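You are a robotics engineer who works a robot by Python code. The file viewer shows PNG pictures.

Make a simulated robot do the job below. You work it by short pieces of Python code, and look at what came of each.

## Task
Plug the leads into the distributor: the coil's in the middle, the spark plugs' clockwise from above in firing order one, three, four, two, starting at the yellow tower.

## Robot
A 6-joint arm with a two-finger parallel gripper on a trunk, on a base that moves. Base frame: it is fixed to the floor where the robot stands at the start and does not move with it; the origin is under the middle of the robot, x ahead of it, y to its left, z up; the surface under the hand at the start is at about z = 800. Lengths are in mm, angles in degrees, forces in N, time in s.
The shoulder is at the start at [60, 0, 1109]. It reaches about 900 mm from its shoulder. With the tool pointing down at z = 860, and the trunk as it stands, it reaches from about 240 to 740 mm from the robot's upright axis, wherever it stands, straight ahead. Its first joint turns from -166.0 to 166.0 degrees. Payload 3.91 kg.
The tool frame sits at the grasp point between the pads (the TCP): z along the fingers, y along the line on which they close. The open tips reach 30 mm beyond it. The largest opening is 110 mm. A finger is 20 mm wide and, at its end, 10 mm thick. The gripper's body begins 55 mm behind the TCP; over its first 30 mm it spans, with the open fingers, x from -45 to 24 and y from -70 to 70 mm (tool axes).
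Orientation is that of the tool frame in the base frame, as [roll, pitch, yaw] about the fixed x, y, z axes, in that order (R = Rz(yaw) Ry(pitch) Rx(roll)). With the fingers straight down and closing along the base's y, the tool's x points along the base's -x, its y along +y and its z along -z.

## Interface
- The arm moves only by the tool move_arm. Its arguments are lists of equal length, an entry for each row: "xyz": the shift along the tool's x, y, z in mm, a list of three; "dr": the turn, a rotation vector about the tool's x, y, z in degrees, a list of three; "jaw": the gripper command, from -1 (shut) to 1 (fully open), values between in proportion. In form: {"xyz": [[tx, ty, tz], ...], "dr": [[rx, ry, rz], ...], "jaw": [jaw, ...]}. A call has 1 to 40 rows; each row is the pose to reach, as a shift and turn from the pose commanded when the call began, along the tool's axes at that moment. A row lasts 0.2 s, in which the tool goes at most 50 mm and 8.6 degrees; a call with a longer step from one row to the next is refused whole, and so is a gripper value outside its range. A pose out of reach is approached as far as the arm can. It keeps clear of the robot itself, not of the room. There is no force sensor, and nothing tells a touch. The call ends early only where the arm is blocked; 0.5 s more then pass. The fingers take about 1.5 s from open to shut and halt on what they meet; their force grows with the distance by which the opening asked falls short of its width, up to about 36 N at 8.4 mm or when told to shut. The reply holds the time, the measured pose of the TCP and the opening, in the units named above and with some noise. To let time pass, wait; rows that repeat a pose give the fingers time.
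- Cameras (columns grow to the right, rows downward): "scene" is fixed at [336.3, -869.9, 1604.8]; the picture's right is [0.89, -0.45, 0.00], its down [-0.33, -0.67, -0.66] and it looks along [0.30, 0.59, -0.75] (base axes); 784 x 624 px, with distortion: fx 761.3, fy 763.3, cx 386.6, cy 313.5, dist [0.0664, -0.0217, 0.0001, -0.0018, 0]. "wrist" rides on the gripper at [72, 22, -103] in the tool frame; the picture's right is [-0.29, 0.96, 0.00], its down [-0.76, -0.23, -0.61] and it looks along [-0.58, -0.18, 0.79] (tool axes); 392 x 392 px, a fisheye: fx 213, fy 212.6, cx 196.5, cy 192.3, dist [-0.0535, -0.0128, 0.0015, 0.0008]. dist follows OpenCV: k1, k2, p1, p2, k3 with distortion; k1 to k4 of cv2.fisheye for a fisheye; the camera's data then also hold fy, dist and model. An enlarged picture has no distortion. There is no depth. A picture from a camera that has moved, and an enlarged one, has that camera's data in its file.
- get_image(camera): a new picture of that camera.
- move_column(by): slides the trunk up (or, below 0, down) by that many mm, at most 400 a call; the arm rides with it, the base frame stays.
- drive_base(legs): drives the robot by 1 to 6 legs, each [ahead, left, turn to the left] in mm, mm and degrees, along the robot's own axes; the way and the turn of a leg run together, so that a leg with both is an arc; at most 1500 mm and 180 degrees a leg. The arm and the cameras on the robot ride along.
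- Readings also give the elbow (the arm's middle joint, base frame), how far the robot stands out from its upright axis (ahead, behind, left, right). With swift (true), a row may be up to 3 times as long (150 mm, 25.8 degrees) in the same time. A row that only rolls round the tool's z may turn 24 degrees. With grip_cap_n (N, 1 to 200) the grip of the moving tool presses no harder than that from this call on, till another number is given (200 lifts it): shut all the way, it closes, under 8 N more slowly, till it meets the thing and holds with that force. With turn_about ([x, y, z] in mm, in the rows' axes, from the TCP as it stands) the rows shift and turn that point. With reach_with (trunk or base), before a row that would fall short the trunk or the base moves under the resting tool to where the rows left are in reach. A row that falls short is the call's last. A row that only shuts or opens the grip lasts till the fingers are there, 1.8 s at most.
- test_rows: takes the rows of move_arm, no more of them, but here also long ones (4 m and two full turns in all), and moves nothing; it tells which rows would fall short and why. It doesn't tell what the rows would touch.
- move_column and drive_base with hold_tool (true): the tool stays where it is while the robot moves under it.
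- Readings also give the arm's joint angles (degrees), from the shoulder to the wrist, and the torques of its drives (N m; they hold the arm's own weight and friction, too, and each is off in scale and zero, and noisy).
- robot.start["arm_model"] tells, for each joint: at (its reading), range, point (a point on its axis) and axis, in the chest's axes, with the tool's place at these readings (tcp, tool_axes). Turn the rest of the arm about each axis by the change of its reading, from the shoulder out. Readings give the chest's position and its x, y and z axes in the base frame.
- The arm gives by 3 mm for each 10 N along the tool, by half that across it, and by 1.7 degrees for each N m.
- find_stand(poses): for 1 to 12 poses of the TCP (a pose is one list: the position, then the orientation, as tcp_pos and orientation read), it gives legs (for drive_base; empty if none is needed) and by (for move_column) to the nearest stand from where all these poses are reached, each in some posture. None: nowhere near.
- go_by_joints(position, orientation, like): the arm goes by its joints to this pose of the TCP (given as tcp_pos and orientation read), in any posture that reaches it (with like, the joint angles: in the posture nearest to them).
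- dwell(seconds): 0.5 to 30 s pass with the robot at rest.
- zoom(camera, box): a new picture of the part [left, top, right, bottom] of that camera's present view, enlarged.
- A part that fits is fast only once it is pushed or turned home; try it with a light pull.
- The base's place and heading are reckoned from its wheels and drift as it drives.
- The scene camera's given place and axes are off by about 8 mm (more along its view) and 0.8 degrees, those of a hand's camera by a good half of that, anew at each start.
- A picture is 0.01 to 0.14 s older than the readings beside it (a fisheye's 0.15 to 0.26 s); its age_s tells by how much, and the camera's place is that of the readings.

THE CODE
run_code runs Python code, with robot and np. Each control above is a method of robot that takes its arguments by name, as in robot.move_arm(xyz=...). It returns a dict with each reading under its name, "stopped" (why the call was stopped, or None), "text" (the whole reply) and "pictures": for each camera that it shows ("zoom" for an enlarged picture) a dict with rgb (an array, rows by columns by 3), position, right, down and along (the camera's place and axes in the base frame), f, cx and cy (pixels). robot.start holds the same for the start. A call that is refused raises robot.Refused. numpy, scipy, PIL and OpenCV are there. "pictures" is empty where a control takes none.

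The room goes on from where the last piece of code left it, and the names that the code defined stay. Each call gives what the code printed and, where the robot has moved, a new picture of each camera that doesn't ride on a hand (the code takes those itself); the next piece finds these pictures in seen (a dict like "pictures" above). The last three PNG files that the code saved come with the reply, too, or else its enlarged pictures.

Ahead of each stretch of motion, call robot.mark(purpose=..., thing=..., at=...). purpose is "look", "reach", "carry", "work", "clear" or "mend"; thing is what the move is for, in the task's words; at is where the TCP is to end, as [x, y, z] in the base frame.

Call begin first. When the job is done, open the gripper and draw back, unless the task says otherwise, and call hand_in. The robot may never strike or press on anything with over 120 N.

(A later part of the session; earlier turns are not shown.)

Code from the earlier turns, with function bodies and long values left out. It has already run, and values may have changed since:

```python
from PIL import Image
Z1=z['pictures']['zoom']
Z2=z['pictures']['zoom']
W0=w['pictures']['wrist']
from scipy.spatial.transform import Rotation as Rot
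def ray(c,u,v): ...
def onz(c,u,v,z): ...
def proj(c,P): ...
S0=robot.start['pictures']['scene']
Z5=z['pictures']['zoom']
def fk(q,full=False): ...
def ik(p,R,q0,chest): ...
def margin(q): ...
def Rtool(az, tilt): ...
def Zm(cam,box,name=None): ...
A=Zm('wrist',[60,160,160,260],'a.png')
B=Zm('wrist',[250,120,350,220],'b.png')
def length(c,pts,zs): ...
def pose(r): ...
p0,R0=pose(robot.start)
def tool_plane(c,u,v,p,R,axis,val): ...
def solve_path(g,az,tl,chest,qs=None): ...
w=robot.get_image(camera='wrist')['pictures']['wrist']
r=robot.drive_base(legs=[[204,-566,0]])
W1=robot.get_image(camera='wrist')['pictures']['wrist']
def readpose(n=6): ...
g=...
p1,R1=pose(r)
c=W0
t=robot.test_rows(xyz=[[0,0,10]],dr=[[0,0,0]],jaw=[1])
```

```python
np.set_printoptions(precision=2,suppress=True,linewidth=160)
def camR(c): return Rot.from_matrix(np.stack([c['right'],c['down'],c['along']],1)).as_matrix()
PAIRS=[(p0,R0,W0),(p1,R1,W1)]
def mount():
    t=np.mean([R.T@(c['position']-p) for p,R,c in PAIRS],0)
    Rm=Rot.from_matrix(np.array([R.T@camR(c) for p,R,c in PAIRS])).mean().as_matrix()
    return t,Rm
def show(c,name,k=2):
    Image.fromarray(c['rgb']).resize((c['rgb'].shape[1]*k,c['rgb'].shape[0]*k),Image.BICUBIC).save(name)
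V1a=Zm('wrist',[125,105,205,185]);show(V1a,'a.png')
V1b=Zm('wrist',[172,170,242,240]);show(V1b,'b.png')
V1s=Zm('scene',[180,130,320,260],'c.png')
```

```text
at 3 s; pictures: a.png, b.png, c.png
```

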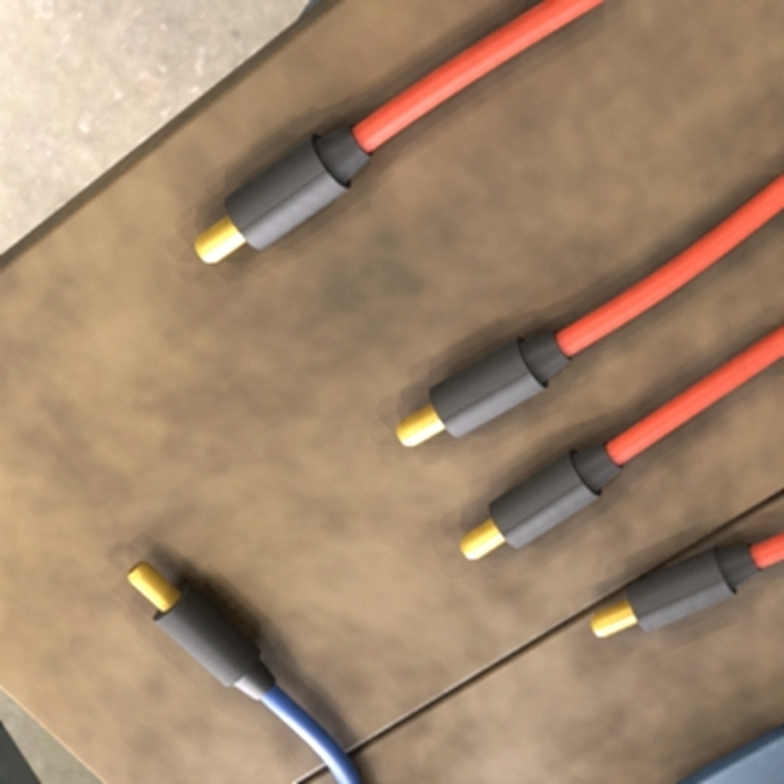

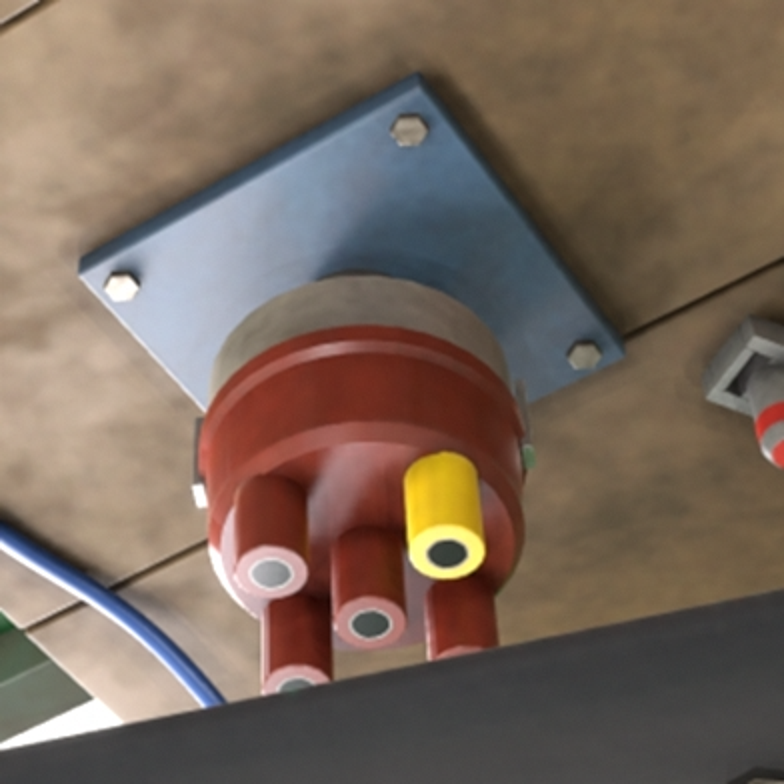

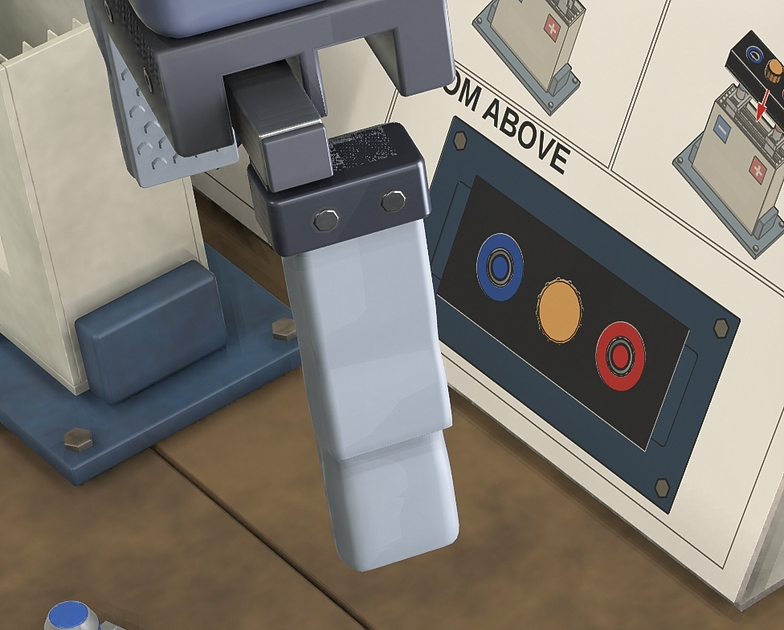

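```python
from scipy.optimize import least_squares
OBS=[]  # (kind, cam, name, u, v, sigma_px, toolcam)
def add(kind,c,d,k=1,s=1.5,tc=None,g=None):
    cc={a:b for a,b in c.items() if a!='rgb'}
    for n,(u,v) in d.items():
        OBS.append(dict(kind=kind,c=cc,n=n,uv=np.array([(u+.5)/k-.5,(v+.5)/k-.5]),s=s,tc=tc,g=g))
def toolpose(c):
    t,Rm=mount();R=camR(c)@Rm.T;return np.array(c['position'])-R@t,R
CAL=dict(w=np.zeros(6),s=np.zeros(6),fw=9.5,fz=30.)
def corr(c,kind,cal=None):
    cal=cal or CAL;d=cal[kind];R=camR(c);c2=dict(c)
    c2['position']=np.array(c['position'])+R@d[:3]
    R2=R@Rot.from_rotvec(np.radians(d[3:])).as_matrix()
    c2['right'],c2['down'],c2['along']=R2[:,0],R2[:,1],R2[:,2];return c2
def tri(rays):
    A_=np.zeros((3,3));b=np.zeros(3)
    for o,d in rays:
        M=np.eye(3)-np.outer(d,d);A_+=M;b+=M@o
    return np.linalg.solve(A_,b)
LM={}
EXTRA=[]
def BA(verbose=True):
    global LM
    names=sorted({o['n'] for o in OBS if not o['n'].startswith('F')})
    x0=[]
    for n in names:
        if n not in LM:
            os_=[o for o in OBS if o['n']==n]
            LM[n]=tri([ray(o['c'],*o['uv']) for o in os_]) if len({tuple(o['c']['position']) for o in os_})>1 else onz(os_[0]['c'],*os_[0]['uv'],925 if n[0] in 'TYC' else 808)
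        x0+=list(LM[n])
    x0=np.r_[CAL['w'],CAL['s'],CAL['fw'],CAL['fz'],x0]
    tps={i:toolpose(o['tc'] or o['c']) for i,o in enumerate(OBS) if o['n'].startswith('F')}
    def res(x,parts=False):
        cal=dict(w=x[:6],s=x[6:12]);L=dict(zip(names,x[14:].reshape(-1,3)));out=[];cache={}
        for i,o in enumerate(OBS):
            if o['n'].startswith('F'):
                p,R=tps[i];sx=1 if o['n'][1]=='+' else -1;sy=1 if o['n'][2]=='+' else -1
                P=p+R@np.array([sx*x[12],sy*o['g']/2,x[13]])
            else:P=L[o['n']]
            if id(o['c']) not in cache: cache[id(o['c'])]=corr(o['c'],o['kind'],cal)
            out.append((proj(cache[id(o['c'])],P)[0]-o['uv'])/o['s'])
        if parts:return out
        pri=[x[:3]/4,x[3:6]/0.4,x[6:9]/10,x[9:12]/0.8,[(x[12]-9.7)/0.7,(x[13]-30)/0.5]]
        for f in EXTRA:pri.append(np.atleast_1d(f(L)))
        return np.concatenate(out+[np.array(p) for p in pri]+[(x[14:]-x0[14:])/100])
    s=least_squares(res,x0,loss='soft_l1',f_scale=2)
    x=s.x;CAL.update(w=x[:6],s=x[6:12],fw=x[12],fz=x[13]);LM.update(dict(zip(names,x[14:].reshape(-1,3))))
    cov=np.linalg.inv(s.jac.T@s.jac);sd=np.sqrt(np.diag(cov))
    if verbose:
        print(CAL,'\nsd',sd[:14])
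        for n,d in zip(names,sd[14:].reshape(-1,3)):print(n,LM[n],d)
        for o,e in zip(OBS,res(x,True)):
            if np.linalg.norm(e)>2:print('  big',o['kind'],o['n'],o['c']['position'],e*o['s'])
add('s',Z1,dict(B1=(160,410),B2=(376,577),B3=(552,420)))
add('s',Z5,dict(Y=(247,211),C=(383,259),T4=(335,357),T2=(429,165),T3=(521,307)),s=1)
add('s',Z2,dict(pa=(239,497),pb=(374,342),pc=(471,288),pd=(522,184),pbl=(558,554)),s=2)
add('w',V1b,dict(B1=(409,130),B2=(121,286),B4=(584,355),Y=(447,553),C=(370,623),T4=(271,573)),k=2,s=1)
add('w',V1a,dict(pa=(202,253),pb=(403,437),pc=(466,550),pd=(596,628),pbl=(135,570)),k=2,s=2)
add('w',A,{'F+-':(256,75),'F--':(295,133)},s=1.5,g=110)
add('w',B,{'F++':(42,120),'F-+':(47,185)},s=1.5,g=110)
add('s',V1s,{'F++':(136,189),'F-+':(239,161)},s=3,g=110,tc={a:b for a,b in W1.items() if a!='rgb'})
EXTRA=[lambda L:[(L[a][2]-L['pa'][2])/0.5 for a in('pb','pc','pd','pbl')],
       lambda L:[(L[a][2]-L['B1'][2])/0.2 for a in('B2','B3','B4')],
       lambda L:[(L[a][2]-L['Y'][2])/0.2 for a in('T2','T3','T4')],
       lambda L:(L['Y']+L['T3']-L['T2']-L['T4'])/0.2,
       lambda L:(L['B1']+L['B3']-L['B2']-L['B4'])/0.3,
       lambda L:((L['Y']+L['T3']+L['T2']+L['T4'])/4-L['C'])[:2]/0.2]
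BA()
print((LM['B1']+LM['B3'])/2)
```

```text
{'w': array([ 3.74, -2.7 ,  2.33, -0.1 ,  0.12,  0.19]), 's': array([ 3.2 , -3.34,  5.68,  0.38, -0.06, -0.43]), 'fw': np.float64(9.73619286332426), 'fz': np.float64(29.943152448196273)} 
sd [1.06 0.88 0.68 0.3  0.35 0.18 5.43 5.   7.29 0.39 0.43 0.27 0.2  0.5 ]
B1 [ 714.82 -365.77  804.35] [5.18 2.41 7.05]
B2 [ 742.71 -453.99  804.35] [5.56 2.53 7.05]
B3 [ 830.29 -426.31  804.34] [6.92 2.69 7.06]
B4 [ 802.41 -338.05  804.35] [6.55 2.73 7.06]
C [ 772.77 -396.01  917.01] [5.18 2.02 4.88]
T2 [ 795.61 -378.42  917.04] [5.51 2.1  4.87]
T3 [ 790.32 -418.9   917.07] [5.46 2.09 4.86]
T4 [ 749.89 -413.62  917.06] [4.86 1.97 4.86]
Y [ 755.19 -373.09  917.06] [4.92 1.99 4.86]
pa [ 508.18 -483.06  803.57] [2.68 2.35 6.55]
pb [ 573.65 -451.12  803.56] [3.34 2.28 6.56]
pbl [ 591.32 -545.67  803.56] [3.6  2.92 6.57]
pc [ 613.28 -446.82  803.54] [3.81 2.33 6.57]
pd [ 649.92 -417.32  803.59] [4.27 2.34 6.58]
[ 772.56 -396.04  804.34]
at 3 s; pictures: none, as the robot has not moved
```

```python
zp=LM['pa'][2]
Z2c=corr(Z2,'s');V1ac=corr(V1a,'w')
for n,(u,v) in dict(bl_tip=(558,554),bl_sh=(586,523),bl_b=(648,457),bl_e=(668,436),edge1=(600,470),edge2=(636,509),pin1=(564,528),pin2=(582,549)).items():
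    print(n,onz(Z2c,u,v,zp))
for n,(u,v) in dict(a_tip=(202,253),a_sh=(240,227),a_b=(333,160),a_e=(362,138),e1=(265,170),e2=(300,218),bl_tip=(135,570),bl_sh=(170,602),bl_b=(243,668),bl_e=(268,692)).items():
    print(n,onz(V1ac,u/2,v/2,zp))
Z5c=corr(Z5,'s')
for n,(u,v) in dict(o1=(292,350),o2=(379,365),i1=(311,355),i2=(359,360)).items(): print(n,onz(Z5c,u,v,LM['T4'][2]))
from scipy.spatial.transform import Slerp
from scipy.interpolate import PchipInterpolator,CubicSpline
CMD=list(toolpose(W1));JAW=[110.]
LAST={'r':r}
def rows_from(Ps,Rs,Ws):
    p,R=CMD
    return dict(xyz=[(R.T@(P-p)).round(3).tolist() for P in Ps],dr=[np.degrees(Rot.from_matrix(R.T@Q).as_rotvec()).round(3).tolist() for Q in Rs],jaw=[float(np.clip(w/55-1,-1,1)) for w in Ws])
def check(Ps,Rs):
    rr=LAST['r'];ch=np.array(rr['chest position']);Rc=np.array(rr['chest axes']).T
    q=np.array(rr['joint angles']);out=[]
    for P,Q in zip(Ps,Rs):
        q2,e=ik(Rc.T@(P-ch),Rc.T@Q,q,np.zeros(3));out.append((e,margin(q2),np.abs(q2-q).max(),abs(q2[5])));q=q2
    o=np.array(out);print('rows',len(Ps),'ik err %.1f margin %.0f max dq %.0f min|J6| %.0f'%(o[:,0].max(),o[:,1].min(),o[:,2].max(),o[:,3].min()),'end q',q)
def run(Ps,Rs,Ws,**kw):
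    rw=rows_from(Ps,Rs,Ws);rr=robot.move_arm(**rw,**kw)
    CMD[0],CMD[1]=np.array(Ps[-1]),np.array(Rs[-1]);JAW[0]=Ws[-1];LAST['r']=rr
    c=robot.get_image(camera='wrist')['pictures']['wrist'];p,R=pose(rr);PAIRS.append((p,R,{a:b for a,b in c.items() if a!='rgb'}));LAST['c']=c
    pm,Rm=toolpose(c)
    print('t',rr['clock'],'stopped',rr['stopped'],'tcp',p,'cam-derived',pm,'minus cmd',pm-CMD[0],'rot',np.degrees(Rot.from_matrix(Rm@CMD[1].T).as_rotvec()),'grip',rr['grip_width'])
    print('  q',rr['joint angles'],'tau',rr['joint torques'],'chest',rr['chest position'])
    if rr['stopped']:print(rr['text'])
    return rr
def timed(fun,vmax=38,wmax=6.5,nmin=2):
    # fun(s)->(p,R,w), s in 0..1; sampled with gentle ends
    S=np.linspace(0,1,201);F=[fun(s) for s in S]
    c=np.r_[0,np.cumsum([max(np.linalg.norm(b[0]-a[0])/vmax,np.degrees(Rot.from_matrix(b[1]@a[1].T).magnitude())/wmax,1e-6) for a,b in zip(F[:-1],F[1:])])]
    L=c[-1];n=max(nmin,int(np.ceil(L+2)))
    v=np.minimum(1,np.minimum((np.arange(n)+.7)/2.5,(n-np.arange(n)-.3)/2.5))
    while L/v.sum()>1.02:
        n+=1;v=np.minimum(1,np.minimum((np.arange(n)+.7)/2.5,(n-np.arange(n)-.3)/2.5))
    ss=np.interp(np.cumsum(v)/v.sum()*L,c,S);F=[fun(s) for s in ss]
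    return [f[0] for f in F],[f[1] for f in F],[f[2] for f in F]
def line(p,R=None,w=None,**kw):
    pa,Ra=CMD;R=Ra if R is None else R;w=JAW[0] if w is None else w;rv=Rot.from_matrix(R@Ra.T).as_rotvec()
    return timed(lambda s:(pa+(np.array(p)-pa)*s,Rot.from_rotvec(rv*s).as_matrix()@Ra,w),**kw)
print(CMD)
```

```text
bl_tip [ 591.29 -545.71  803.57]
bl_sh [ 604.73 -540.32  803.57]
bl_b [ 634.82 -528.89  803.57]
bl_e [ 644.7  -525.2   803.57]
edge1 [ 618.28 -526.04  803.57]
edge2 [ 621.74 -543.17  803.57]
pin1 [ 597.49 -538.73  803.57]
pin2 [ 599.04 -547.59  803.57]
a_tip [ 508.48 -483.17  803.57]
a_sh [ 504.91 -470.25  803.57]
a_b [ 495.61 -439.19  803.57]
a_e [ 492.54 -429.67  803.57]
e1 [ 492.94 -457.46  803.57]
e2 [ 507.23 -453.76  803.57]
bl_tip [ 591.58 -545.48  803.57]
bl_sh [ 604.71 -540.29  803.57]
bl_b [ 632.91 -528.91  803.57]
bl_e [ 643.39 -525.09  803.57]
o1 [ 743.23 -408.41  917.06]
o2 [ 756.52 -419.19  917.06]
i1 [ 745.9  -411.15  917.06]
i2 [ 753.69 -416.38  917.06]
[array([ 449.71, -331.45, 1196.73]), array([[-1.  , -0.01, -0.  ],
       [-0.01,  1.  , -0.  ],
       [ 0.  , -0.  , -1.  ]])]
at 3 s; pictures: none, as the robot has not moved
```

```python
def dirv(az): a=np.radians(az);return np.array([np.cos(a),np.sin(a),0])
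UP=np.array([0,0,1.])
GB=np.array([604.7,-540.3,zp])-13*dirv(201)
RB=Rtool(201,40)
pre=GB-30*RB[:,2]-50*RB[:,2]+35*UP
Ps,Rs,Ws=line(pre,RB,36,vmax=42);check(Ps,Rs)
robot.mark(purpose='reach',thing="the coil's lead",at=(GB-30*RB[:,2]).tolist())
r=run(Ps,Rs,Ws)
W2=LAST['c'];show(W2,'a.png')
```

```text
rows 12 ik err 0.0 margin 28 max dq 9 min|J6| 77 end q [-9.55 61.97  0.   70.59 -6.92 86.97 -7.96]
t 6.9 stopped None tcp [ 667.4 -516.9  901.8] cam-derived [ 666.91 -517.29  902.02] minus cmd [ 2.07 -0.08  2.16] rot [ 0.31  0.05 -0.01] grip 36.3
  q [-9.4, 61.6, 0.0, 70.9, -6.8, 86.9, -8.2] tau [-0.13, -19.08, -0.03, -3.84, -0.01, 0.69, 0.0] chest [204.1, -564.0, 1109.5]
at 7 s; pictures: scene, a.png
```

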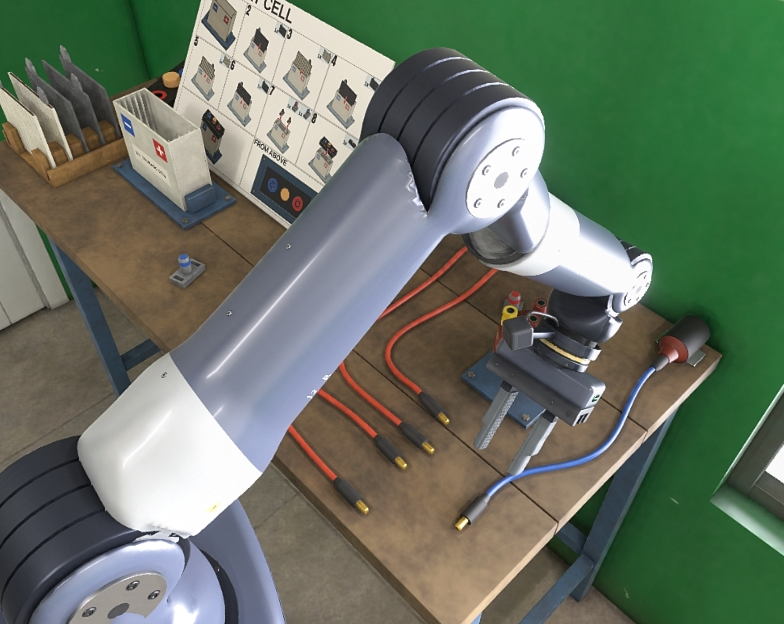

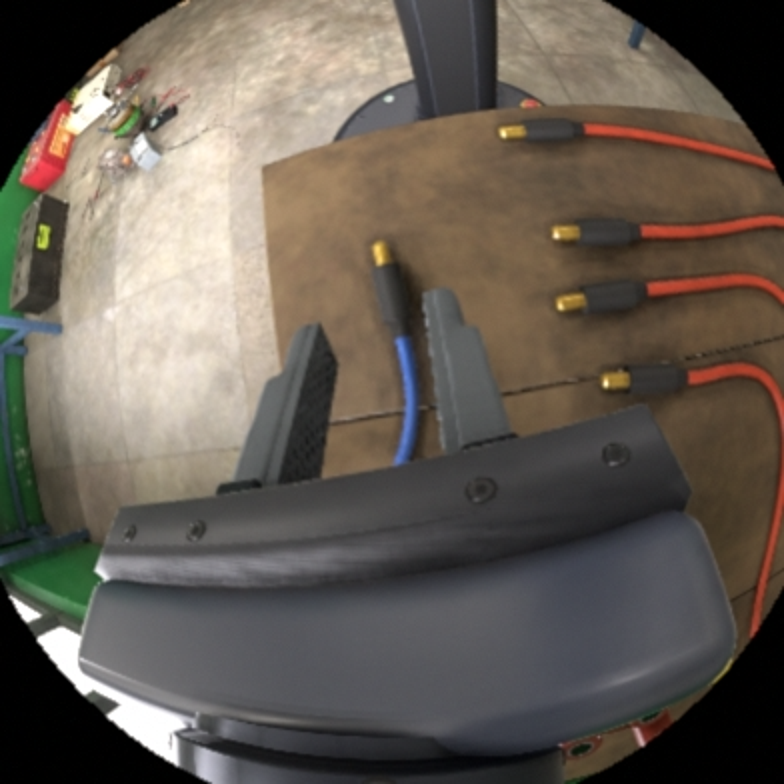

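```python
print(r['text'])
V2a=Zm('wrist',[145,112,245,212]);show(V2a,'a.png')
V2b=Zm('wrist',[240,50,360,205]);show(V2b,'b.png')
V2s=Zm('scene',[440,400,570,535],'c.png')
```

```text
clock: 6.9
tcp_pos: [667.4, -516.9, 901.8]
orientation: [179.7, -39.9, -158.7]
grip_width: 36.3
joint angles: [-9.4, 61.6, 0.0, 70.9, -6.8, 86.9, -8.2]
joint torques: [-0.13, -19.08, -0.03, -3.84, -0.01, 0.69, 0.0]
elbow: [566.8, -512.4, 1309.5]
joints allow a turn about the tool's z of: [180.0, -160.0]
trunk travel left (down, up): [-549.0, 41.0]
robot x, y, heading: [204.1, -563.3, 0.7]
stands out: [649.0, 296.0, 296.0, 296.0]
chest position: [204.1, -564.0, 1109.5]
chest axes: [[0.9999, 0.0111, -0.0011], [-0.0111, 0.9999, -0.0007], [0.0011, 0.0007, 1.0]]
at 7 s; pictures: a.png, b.png, c.png
```

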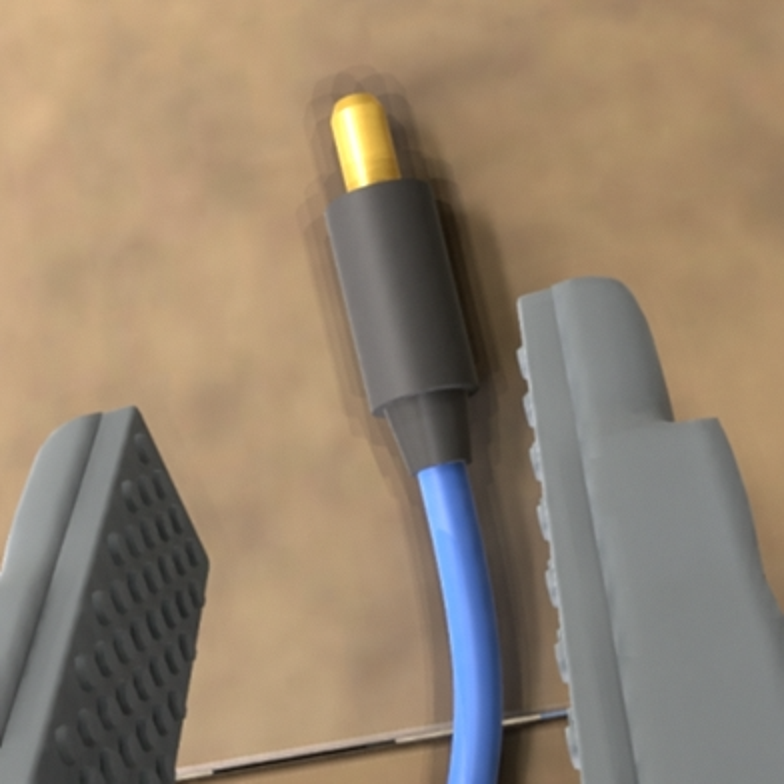

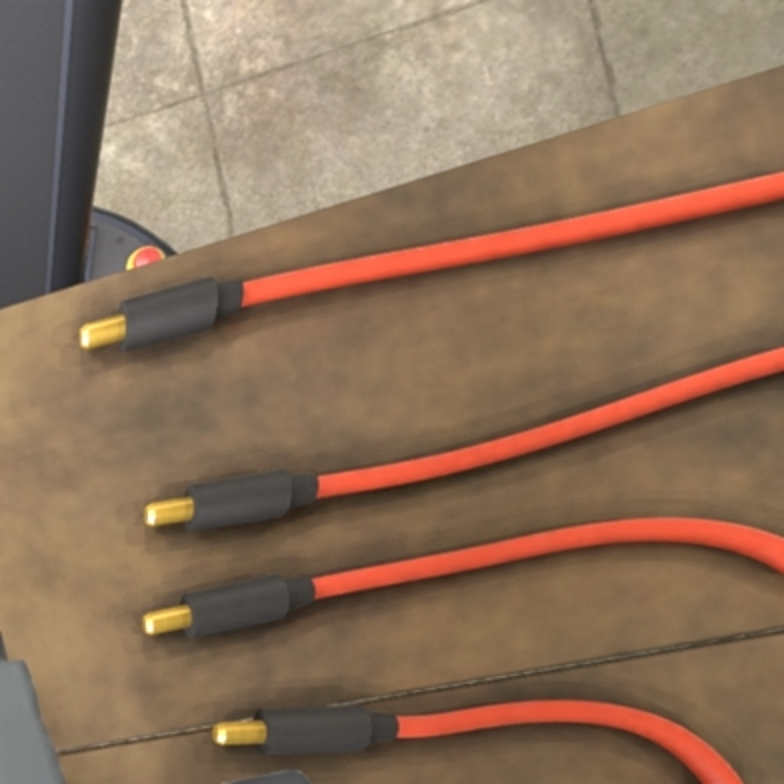

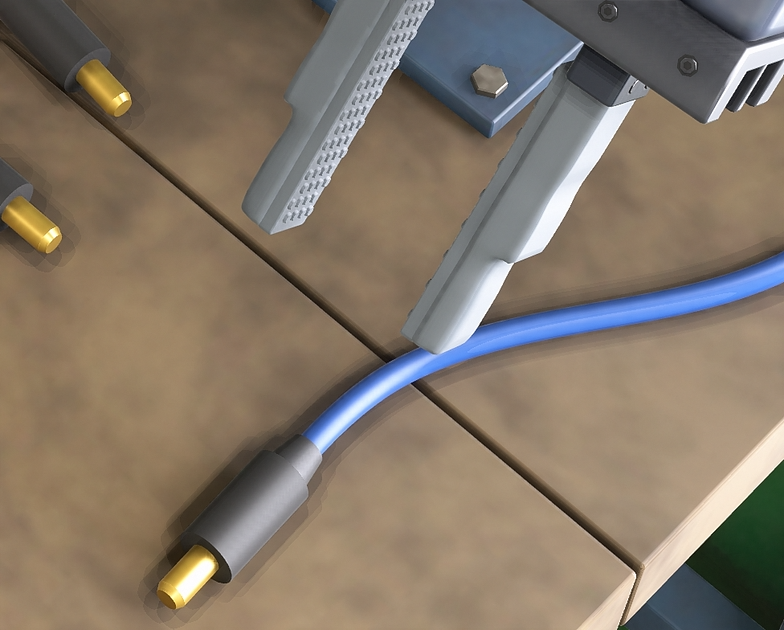

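```python
def nc(c): return {a:b for a,b in c.items() if a!='rgb'}
add('w',V2a,dict(pbl=(355,99),ebl=(443,468)),k=2,s=1.5)
add('w',V2a,{'F+-':(135,404),'F--':(210,562),'F++':(517,296)},k=2,s=1,g=36.1)
add('w',V2b,dict(pa=(86,338),ea=(242,294),pb=(151,515),eb=(317,486),pc=(149,624),ec=(313,588),pd=(219,734),ed=(397,727)),k=2,s=1)
add('w',V1a,dict(ea=(362,138),eb=(563,344),ec=(614,454),ed=(756,556),ebl=(268,692)),k=2,s=1.5)
add('s',Z2,dict(ea=(128,381),eb=(268,233),ec=(358,188),ed=(426,79),ebl=(668,436)),s=2)
add('s',V2s,dict(pbl=(168,599),ebl=(313,443),pd=(122,103),pc=(52,240),B2=(489,79)),s=1.5)
add('s',V2s,{'F++':(271,235),'F-+':(303,226),'F+-':(401,333)},s=1.5,g=36.1,tc=nc(W2))
print(mount())
BA()
```

```text
(array([  71.66,   22.5 , -102.98]), array([[-0.29, -0.76, -0.58],
       [ 0.96, -0.23, -0.18],
       [-0.  , -0.61,  0.79]]))
{'w': array([ 4.81, -3.6 ,  2.97, -0.55, -0.17,  0.09]), 's': array([-0.  , -7.72,  7.19,  0.15,  0.23, -0.72]), 'fw': np.float64(9.650771810741075), 'fz': np.float64(30.01024945264031)} 
sd [0.28 0.36 0.61 0.09 0.08 0.16 3.64 3.35 1.3  0.24 0.26 0.1  0.13 0.49]
B1 [ 715.37 -368.45  809.17] [1.01 0.73 1.15]
B2 [ 743.33 -455.93  809.19] [0.85 0.67 1.14]
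B3 [ 830.64 -428.37  809.16] [1.17 0.88 1.16]
B4 [ 802.71 -340.85  809.17] [1.34 0.88 1.16]
C [ 772.67 -397.64  921.11] [0.74 0.64 0.93]
T2 [ 795.39 -380.11  921.1 ] [0.86 0.73 0.92]
T3 [ 790.28 -420.25  921.14] [0.74 0.67 0.91]
T4 [ 749.92 -415.15  921.13] [0.66 0.59 0.9 ]
Y [ 755.04 -374.96  921.12] [0.77 0.66 0.9 ]
ea [ 494.67 -431.45  806.94] [0.7  0.73 0.95]
eb [ 561.83 -399.35  807.37] [0.74 0.72 1.1 ]
ebl [ 644.62 -527.4   809.43] [0.58 0.42 0.97]
ec [ 597.6  -396.38  808.02] [0.74 0.74 1.22]
ed [ 641.52 -365.24  807.82] [0.82 0.86 1.36]
pa [ 510.34 -484.54  807.67] [0.67 0.69 0.72]
pb [ 575.23 -452.84  807.59] [0.68 0.64 0.82]
pbl [ 592.71 -547.37  807.91] [0.47 0.39 0.7 ]
pc [ 614.98 -448.26  807.72] [0.62 0.56 0.82]
pd [ 651.55 -419.46  807.79] [0.71 0.62 0.85]
  big w ebl [ 669.5 -492.9 1027.1] [-1.21  2.92]
  big w F+- [ 669.5 -492.9 1027.1] [ 1.78 -1.07]
  big w F++ [ 669.5 -492.9 1027.1] [-4.68  1.26]
  big s F++ [ 336.4 -869.9 1604.8] [3.21 1.75]
  big s F-+ [ 336.4 -869.9 1604.8] [ 4.35 -0.83]
at 7 s; pictures: none, as the robot has not moved
```

```python
for o in OBS:
    if o['n'].startswith('F'): o['g']+=1.2   # the pad's face lies 0.6 mm behind its knobs
EXTRA.append(lambda L:[(L['e'+a][2]-L['p'+a][2])/0.7 for a in('a','b','c','d','bl')])
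BA()
def plug_grasp(k,s0=13):
    tip,e=LM['p'+k],LM['e'+k];d=tip-e;L=np.linalg.norm(d);az=np.degrees(np.arctan2(d[1],d[0]))%360
    G=tip-(14+s0)*d/L;return G,az,L
for k in('bl','a','b','c','d'):print(k,plug_grasp(k))
```

```text
{'w': array([ 4.49, -3.43,  1.27, -0.56, -0.08,  0.06]), 's': array([ 2.22, -2.87,  5.07,  0.5 ,  0.08, -0.66]), 'fw': np.float64(9.743616414871473), 'fz': np.float64(30.049662685798268)} 
sd [0.25 0.35 0.6  0.08 0.08 0.16 3.48 3.19 1.19 0.22 0.24 0.09 0.12 0.49]
B1 [ 715.32 -367.69  809.97] [0.99 0.71 1.1 ]
B2 [ 743.28 -455.37  809.98] [0.84 0.65 1.09]
B3 [ 830.69 -427.67  809.96] [1.15 0.85 1.11]
B4 [ 802.74 -339.96  809.96] [1.31 0.85 1.11]
C [ 773.11 -397.17  921.46] [0.72 0.62 0.9 ]
T2 [ 795.92 -379.52  921.44] [0.83 0.71 0.88]
T3 [ 790.69 -419.9   921.47] [0.72 0.64 0.87]
T4 [ 750.27 -414.8   921.47] [0.64 0.57 0.86]
Y [ 755.52 -374.37  921.46] [0.75 0.64 0.86]
ea [ 494.3  -431.14  808.26] [0.68 0.69 0.78]
eb [ 561.52 -398.8   808.38] [0.72 0.68 0.86]
ebl [ 644.72 -527.08  809.33] [0.55 0.38 0.78]
ec [ 597.4  -395.67  808.67] [0.72 0.67 0.9 ]
ed [ 641.45 -364.39  808.64] [0.8  0.75 0.94]
pa [ 509.99 -484.31  808.47] [0.65 0.68 0.66]
pb [ 574.99 -452.43  808.39] [0.66 0.63 0.75]
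pbl [ 592.48 -547.31  808.78] [0.45 0.38 0.65]
pc [ 614.83 -447.84  808.54] [0.6  0.54 0.76]
pd [ 651.5  -418.85  808.59] [0.68 0.6  0.79]
  big w ebl [ 669.5 -492.9 1027.1] [-0.21  3.31]
bl (array([ 617.66, -537.56,  809.05]), np.float64(201.16969329066214), np.float64(56.018705079221945))
a (array([ 502.35, -458.42,  808.37]), np.float64(286.44774831175044), np.float64(55.43954913591225))
b (array([ 568.42, -426.25,  808.38]), np.float64(284.09868918176613), np.float64(55.303374215850354))
c (array([ 606.27, -422.23,  808.61]), np.float64(288.4657718386005), np.float64(55.0006199411427))
d (array([ 646.6 , -392.3 ,  808.61]), np.float64(280.4534297933275), np.float64(55.385136417915305))
at 7 s; pictures: none, as the robot has not moved
```

```python
def sync():
    CMD[0],CMD[1]=toolpose(LAST['c'])
sync()
GB,azB,_=plug_grasp('bl');GB[2]=808.7
RB=Rtool(azB,40)
Ps,Rs,Ws=line(GB-30*RB[:,2],RB,30,vmax=25);check(Ps,Rs)
r=run(Ps,Rs,Ws)
V3a=Zm('wrist',[145,112,245,212]);show(V3a,'a.png')
V3b=Zm('wrist',[250,50,380,220]);show(V3b,'b.png')
V3s=Zm('scene',[420,430,550,535],'c.png')
```

```text
rows 6 ik err 0.0 margin 29 max dq 3 min|J6| 76 end q [-8.68 67.47  0.   75.89 -7.83 76.1  -7.23]
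t 8.5 stopped None tcp [ 636.4 -530.8  830.4] cam-derived [ 635.51 -531.24  830.43] minus cmd [-0.14 -0.65 -1.25] rot [-0.43 -0.04 -0.18] grip 30.2
  q [-8.7, 67.7, 0.0, 76.0, -8.0, 75.9, -6.7] tau [0.12, -18.71, 0.04, -2.95, 0.01, 0.76, -0.05] chest [204.0, -564.0, 1109.5]
at 9 s; pictures: scene, a.png, b.png, c.png
```

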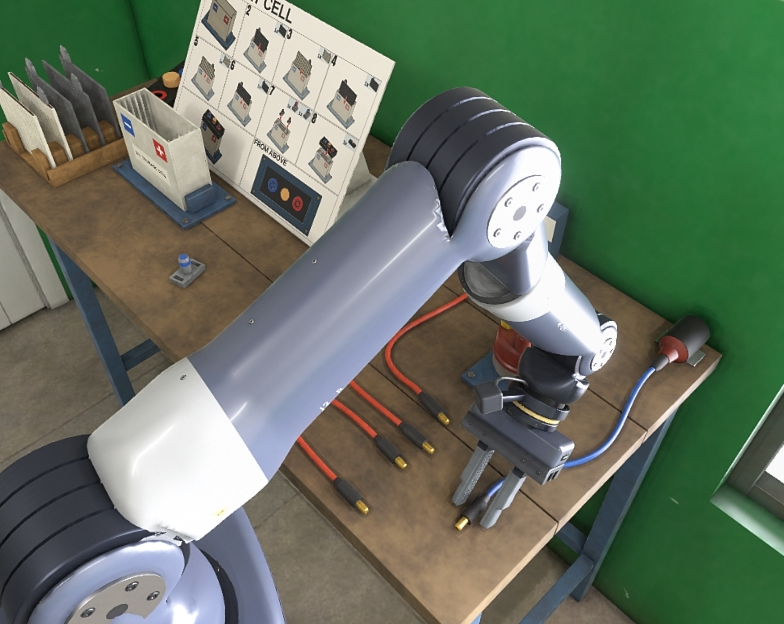

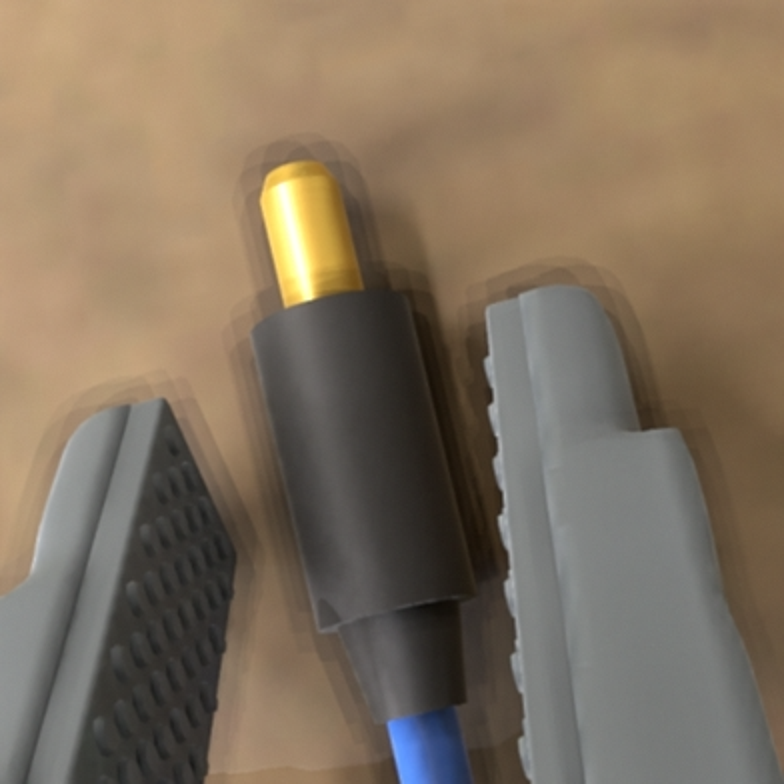

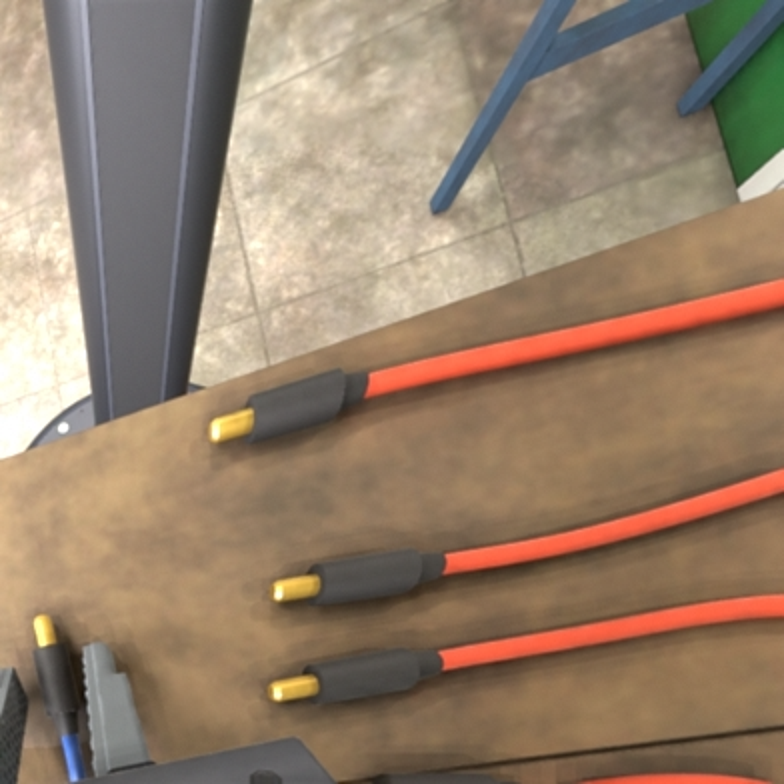

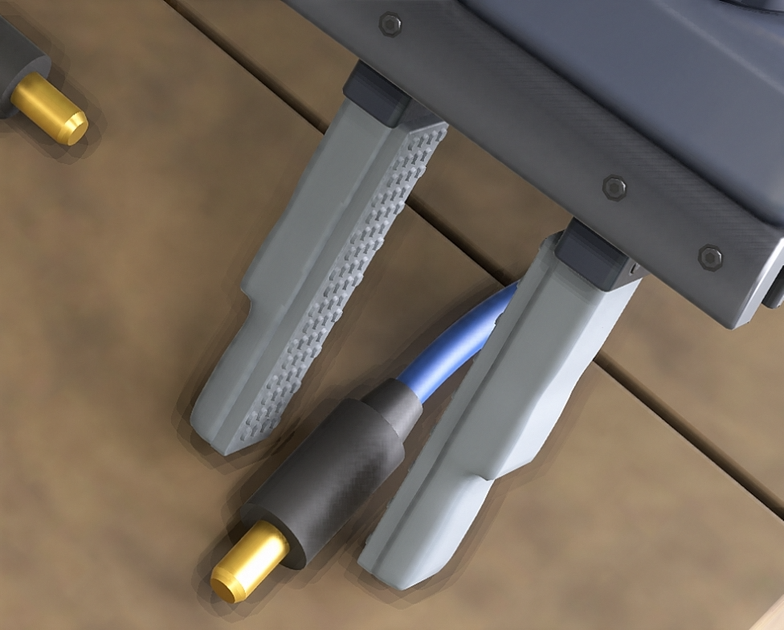

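```python
W3=LAST['c']
add('w',V3a,dict(pbl=(296,170),ebl=(422,714)),k=2,s=2)
add('w',V3a,{'F+-':(165,397),'F--':(236,553),'F++':(486,306)},k=2,s=1,g=31.3)
add('w',V3b,dict(pa=(214,432),ea=(366,386),pb=(277,592),eb=(444,564),pc=(274,692),ec=(440,660)),k=2,s=1)
add('s',V3s,dict(pbl=(225,591),pc=(77,133)),s=1.5)
add('s',V3s,{'F++':(226,456),'F-+':(269,438),'F+-':(357,563)},s=1.5,g=31.3,tc=nc(W3))
BA()
pm,Rm=toolpose(W3)
print('tip centre',pm+30*Rm[:,2],'low corner',pm+Rm@np.array([-9.75,0,30]))
print('plug tip in tool',Rm.T@(LM['pbl']-pm),'e',Rm.T@(LM['ebl']-pm))
```

```text
{'w': array([ 4.73, -2.83,  1.34, -0.46, -0.13, -0.02]), 's': array([ 3.86, -6.8 ,  5.56,  0.23, -0.03, -0.75]), 'fw': np.float64(9.63848195206294), 'fz': np.float64(30.122192820494003)} 
sd [0.21 0.31 0.54 0.07 0.07 0.14 3.13 2.51 1.17 0.17 0.22 0.08 0.09 0.49]
B1 [ 714.92 -367.9   809.55] [0.88 0.63 1.02]
B2 [ 743.09 -455.48  809.57] [0.76 0.59 1.01]
B3 [ 830.3  -427.68  809.55] [1.05 0.8  1.03]
B4 [ 802.16 -340.06  809.55] [1.17 0.79 1.03]
C [ 772.74 -397.11  921.3 ] [0.65 0.57 0.84]
T2 [ 795.42 -379.5   921.28] [0.74 0.67 0.83]
T3 [ 790.38 -419.76  921.32] [0.66 0.6  0.81]
T4 [ 750.03 -414.71  921.32] [0.59 0.53 0.81]
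Y [ 755.08 -374.4   921.3 ] [0.67 0.59 0.8 ]
ea [ 494.19 -431.61  807.43] [0.59 0.59 0.7 ]
eb [ 561.39 -399.03  807.63] [0.59 0.59 0.77]
ebl [ 644.3  -527.3   809.34] [0.47 0.29 0.69]
ec [ 597.05 -395.98  807.96] [0.6  0.6  0.81]
ed [ 641.31 -364.33  808.01] [0.73 0.69 0.89]
pa [ 510.09 -484.76  807.83] [0.56 0.55 0.59]
pb [ 574.96 -452.74  807.72] [0.55 0.53 0.68]
pbl [ 592.67 -547.6   808.44] [0.37 0.26 0.54]
pc [ 614.78 -448.5   807.86] [0.48 0.43 0.68]
pd [ 651.43 -418.88  807.93] [0.6  0.53 0.72]
  big s ebl [ 336.4 -869.9 1604.8] [-3.34  0.96]
  big s F-+ [ 336.4 -869.9 1604.8] [ 2.46 -1.96]
  big w ebl [ 637.7 -505.4  955.2] [0.57 6.81]
tip centre [ 617.52 -538.32  807.49] low corner [ 624.5  -535.7   801.21]
plug tip in tool [20.9   0.24 46.37] e [-20.95   0.68   9.92]
at 9 s; pictures: none, as the robot has not moved
```

```python
r=run([CMD[0]],[CMD[1]],[0])
V4a=Zm('wrist',[150,118,230,198]);show(V4a,'a.png')
V4s=Zm('scene',[420,430,550,535],'c.png')
```

```text
t 9.3 stopped None tcp [ 636.8 -531.2  830.6] cam-derived [ 636.07 -531.53  830.64] minus cmd [ 0.43 -0.93 -1.04] rot [-0.48  0.01 -0.18] grip 14.7
  q [-8.6, 67.7, 0.0, 75.9, -8.1, 76.1, -6.7] tau [0.02, -18.35, 0.04, -2.91, -0.05, 0.78, -0.05] chest [204.0, -564.0, 1109.5]
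at 9 s; pictures: scene, a.png, c.png
```

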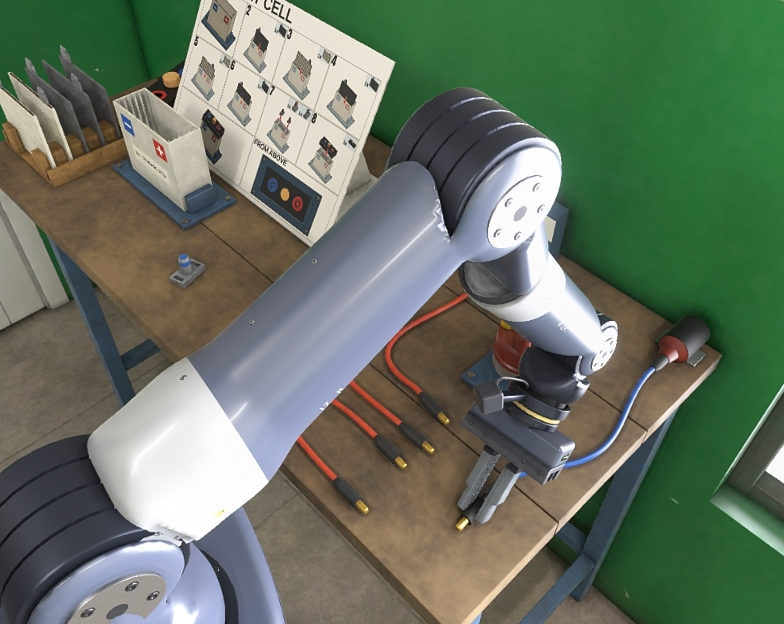

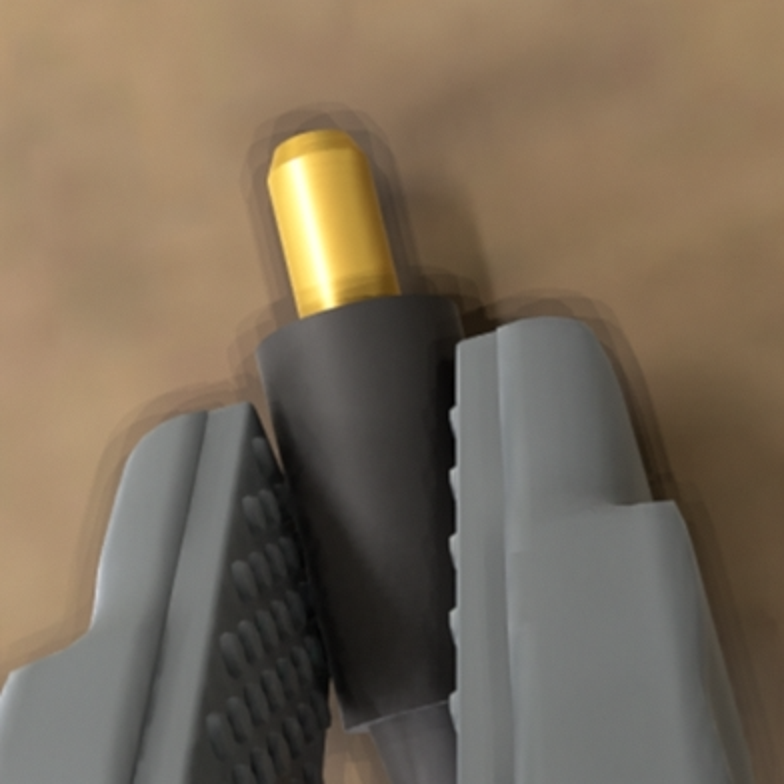

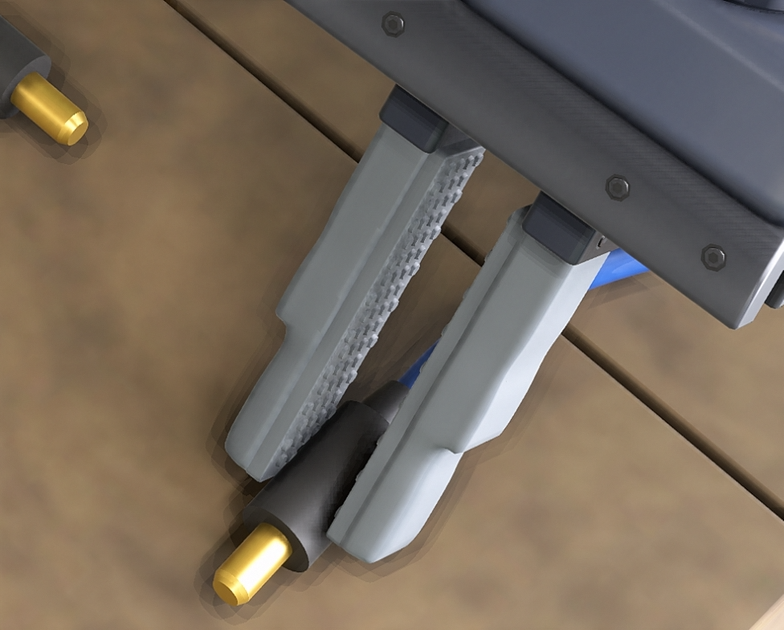

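```python
def box(x,y,z,st=5):
    g=np.meshgrid(*[np.linspace(a,b,max(2,int(np.ceil((b-a)/st))+1)) for a,b in(x,y,z)],indexing='ij')
    P=np.stack([a.ravel() for a in g],1)
    m=np.zeros(len(P),bool)
    for i,(a,b) in enumerate((x,y,z)): m|=np.isclose(P[:,i],a)|np.isclose(P[:,i],b)
    return P[m]
def hand_pts(g):
    F=[]
    for s in(1,-1):
        for x,t,z in[(10,10,(3,30)),(12,15,(-25,3)),(14,16,(-55,-25))]:
            b=box((-x,x),(g/2,g/2+t),z,2.5);b[:,1]*=s;F.append(b)
    Bd=[box((-45,24),(-70,70),(-85,-55),8),box((-50,35),(-55,55),(-135,-85),10),box((55,92),(2,42),(-125,-92),8),box((-48,48),(-48,48),(-250,-135),16)]
    return np.vstack(F),np.vstack(Bd)
def dcyl(P,c,r,z0,z1):
    dr=np.hypot(P[:,0]-c[0],P[:,1]-c[1])-r;dz=np.maximum(z0-P[:,2],P[:,2]-z1)
    return np.where((dr>0)&(dz>0),np.hypot(dr,dz),np.maximum(dr,dz))
PLUGGED=[]
def obst(P):
    zt=LM['C'][2];d=np.minimum(P[:,2]-800,dcyl(P,LM['C'],46,800,zt-24))
    d=np.minimum(d,dcyl(P,LM['C']+48*dirv(-25),22,800,880))
    for k in('C','Y','T2','T3','T4'):
        d=np.minimum(d,dcyl(P,LM[k],8.7,zt-26,zt))
        if k in PLUGGED: d=np.minimum(d,np.minimum(dcyl(P,LM[k],8,zt,zt+32),dcyl(P,LM[k],5.5,zt,zt+46)))
    return d
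def clear(Ps,Rs,Ws,held=None,table=True):
    out=[]
    for p,R,w in zip(Ps,Rs,Ws):
        F,Bd=hand_pts(max(w,16) if held is not None else w)
        o=[obst(F@R.T+p).min(),obst(Bd@R.T+p).min()]
        if held is not None:
            tip,ax=held;pp=np.array([tip-ax*s for s in np.arange(0,47,2.)])
            o.append((obst(pp@R.T+p)-np.where(np.arange(0,47,2.)<14,4,8)).min())
        out.append(o)
    print('clearance fingers/body/plug');print(np.array(out).T.round(0))
def aztilt(R):
    y=R[:,1];az=np.degrees(np.arctan2(y[0],-y[1]))  # y = z x x
    d=dirv(az);return az%360,np.degrees(np.arctan2(R[:,2]@d,-R[2,2]))
def spline_path(keys,Rend=None,**kw):
    # keys: (s, G, az, tilt, w); starts from the commanded pose; G is the fingertips' centre
    p,R=CMD;az0,t0=aztilt(R)
    if abs(az0-keys[0][2])>180: az0+=360*np.sign(keys[0][2]-az0)
    K=[(0,p+30*R[:,2],az0,t0,JAW[0])]+list(keys)
    s=[k[0] for k in K];f=PchipInterpolator(s,[np.r_[k[1],k[2],k[3],k[4]] for k in K])
    e0=Rot.from_matrix(R@Rtool(az0,t0).T).as_rotvec()
    e1=np.zeros(3) if Rend is None else Rot.from_matrix(Rend@Rtool(K[-1][2],K[-1][3]).T).as_rotvec()
    def fun(u):
        v=f(u);Q=Rot.from_rotvec(e0*(1-u)+e1*u).as_matrix()@Rtool(v[3],v[4]);return v[:3]-30*Q[:,2],Q,float(v[5])
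    return timed(fun,**kw)
print(aztilt(Rtool(201,40)),aztilt(Rtool(300,-50)))
sync()
HELD=(np.array([20.9,0,46.4]),np.array([np.cos(np.radians(40.5)),0,np.sin(np.radians(40.5))]))
G0=CMD[0]+30*CMD[1][:,2];Cc=LM['C']
keys=[(0.15,G0+[12,6,35],199,34,0),(0.5,np.array([690,-480,925.]),182,-3,0),(0.85,Cc+[-12,-13,50],163,-43,0),(1,Cc+[0,0,27+12],160,-49.5,0)]
Ps,Rs,Ws=spline_path(keys);check(Ps,Rs);clear(Ps,Rs,Ws,HELD)
coil=onz(corr(S0,'s'),654,368,825);print(coil,[round(np.linalg.norm(p+R@(HELD[0]-56*HELD[1])-coil)) for p,R in zip(Ps,Rs)])
```

```text
(np.float64(201.0), np.float64(40.0)) (np.float64(300.0), np.float64(-50.00000000000001))
rows 18 ik err 0.0 margin 39 max dq 20 min|J6| 24 end q [-33.17  43.02   0.    98.89 -85.7   38.02 126.11]
clearance fingers/body/plug
[[ 11.  32.  54.  69.  83.  82.  75.  65.  57.  46.  39.  36.  36.  38.  42.  43.  38.  31.]
 [ 16.  25.  38.  43.  47.  57.  70.  83.  95. 106. 113. 118. 119. 117. 113. 107.  97.  89.]
 [ 10.  30.  49.  63.  73.  82.  76.  70.  63.  56.  47.  36.  27.  17.  18.  20.  15.   8.]]
[ 925.94 -470.49  825.  ] [284, 276, 268, 262, 257, 253, 250, 248, 247, 246, 245, 245, 246, 247, 247, 247, 242, 237]
at 9 s; pictures: none, as the robot has not moved
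```

```python
robot.mark(purpose='carry',thing="the coil's lead to the distributor's middle tower",at=(Cc+[0,0,13]-30*Rtool(160,-49.5)[:,2]).tolist())
r=run(Ps,Rs,Ws)
W5=LAST['c'];show(W5,'a.png')
V5a=Zm('wrist',[140,90,230,180]);show(V5a,'b.png')
V5s=Zm('scene',[470,245,600,350],'c.png')
```

```text
t 13.9 stopped None tcp [ 749.3 -389.9  981.6] cam-derived [ 749.39 -389.51  981.16] minus cmd [-1.91 -0.2   1.38] rot [ 0.21 -0.09  0.44] grip 14.3
  q [-33.1, 42.4, 0.0, 99.8, -86.5, 37.6, 126.8] tau [0.12, -15.65, 0.02, -4.43, -0.52, 0.62, -0.05] chest [203.6, -563.7, 1109.5]
at 14 s; pictures: scene, a.png, b.png, c.png
```

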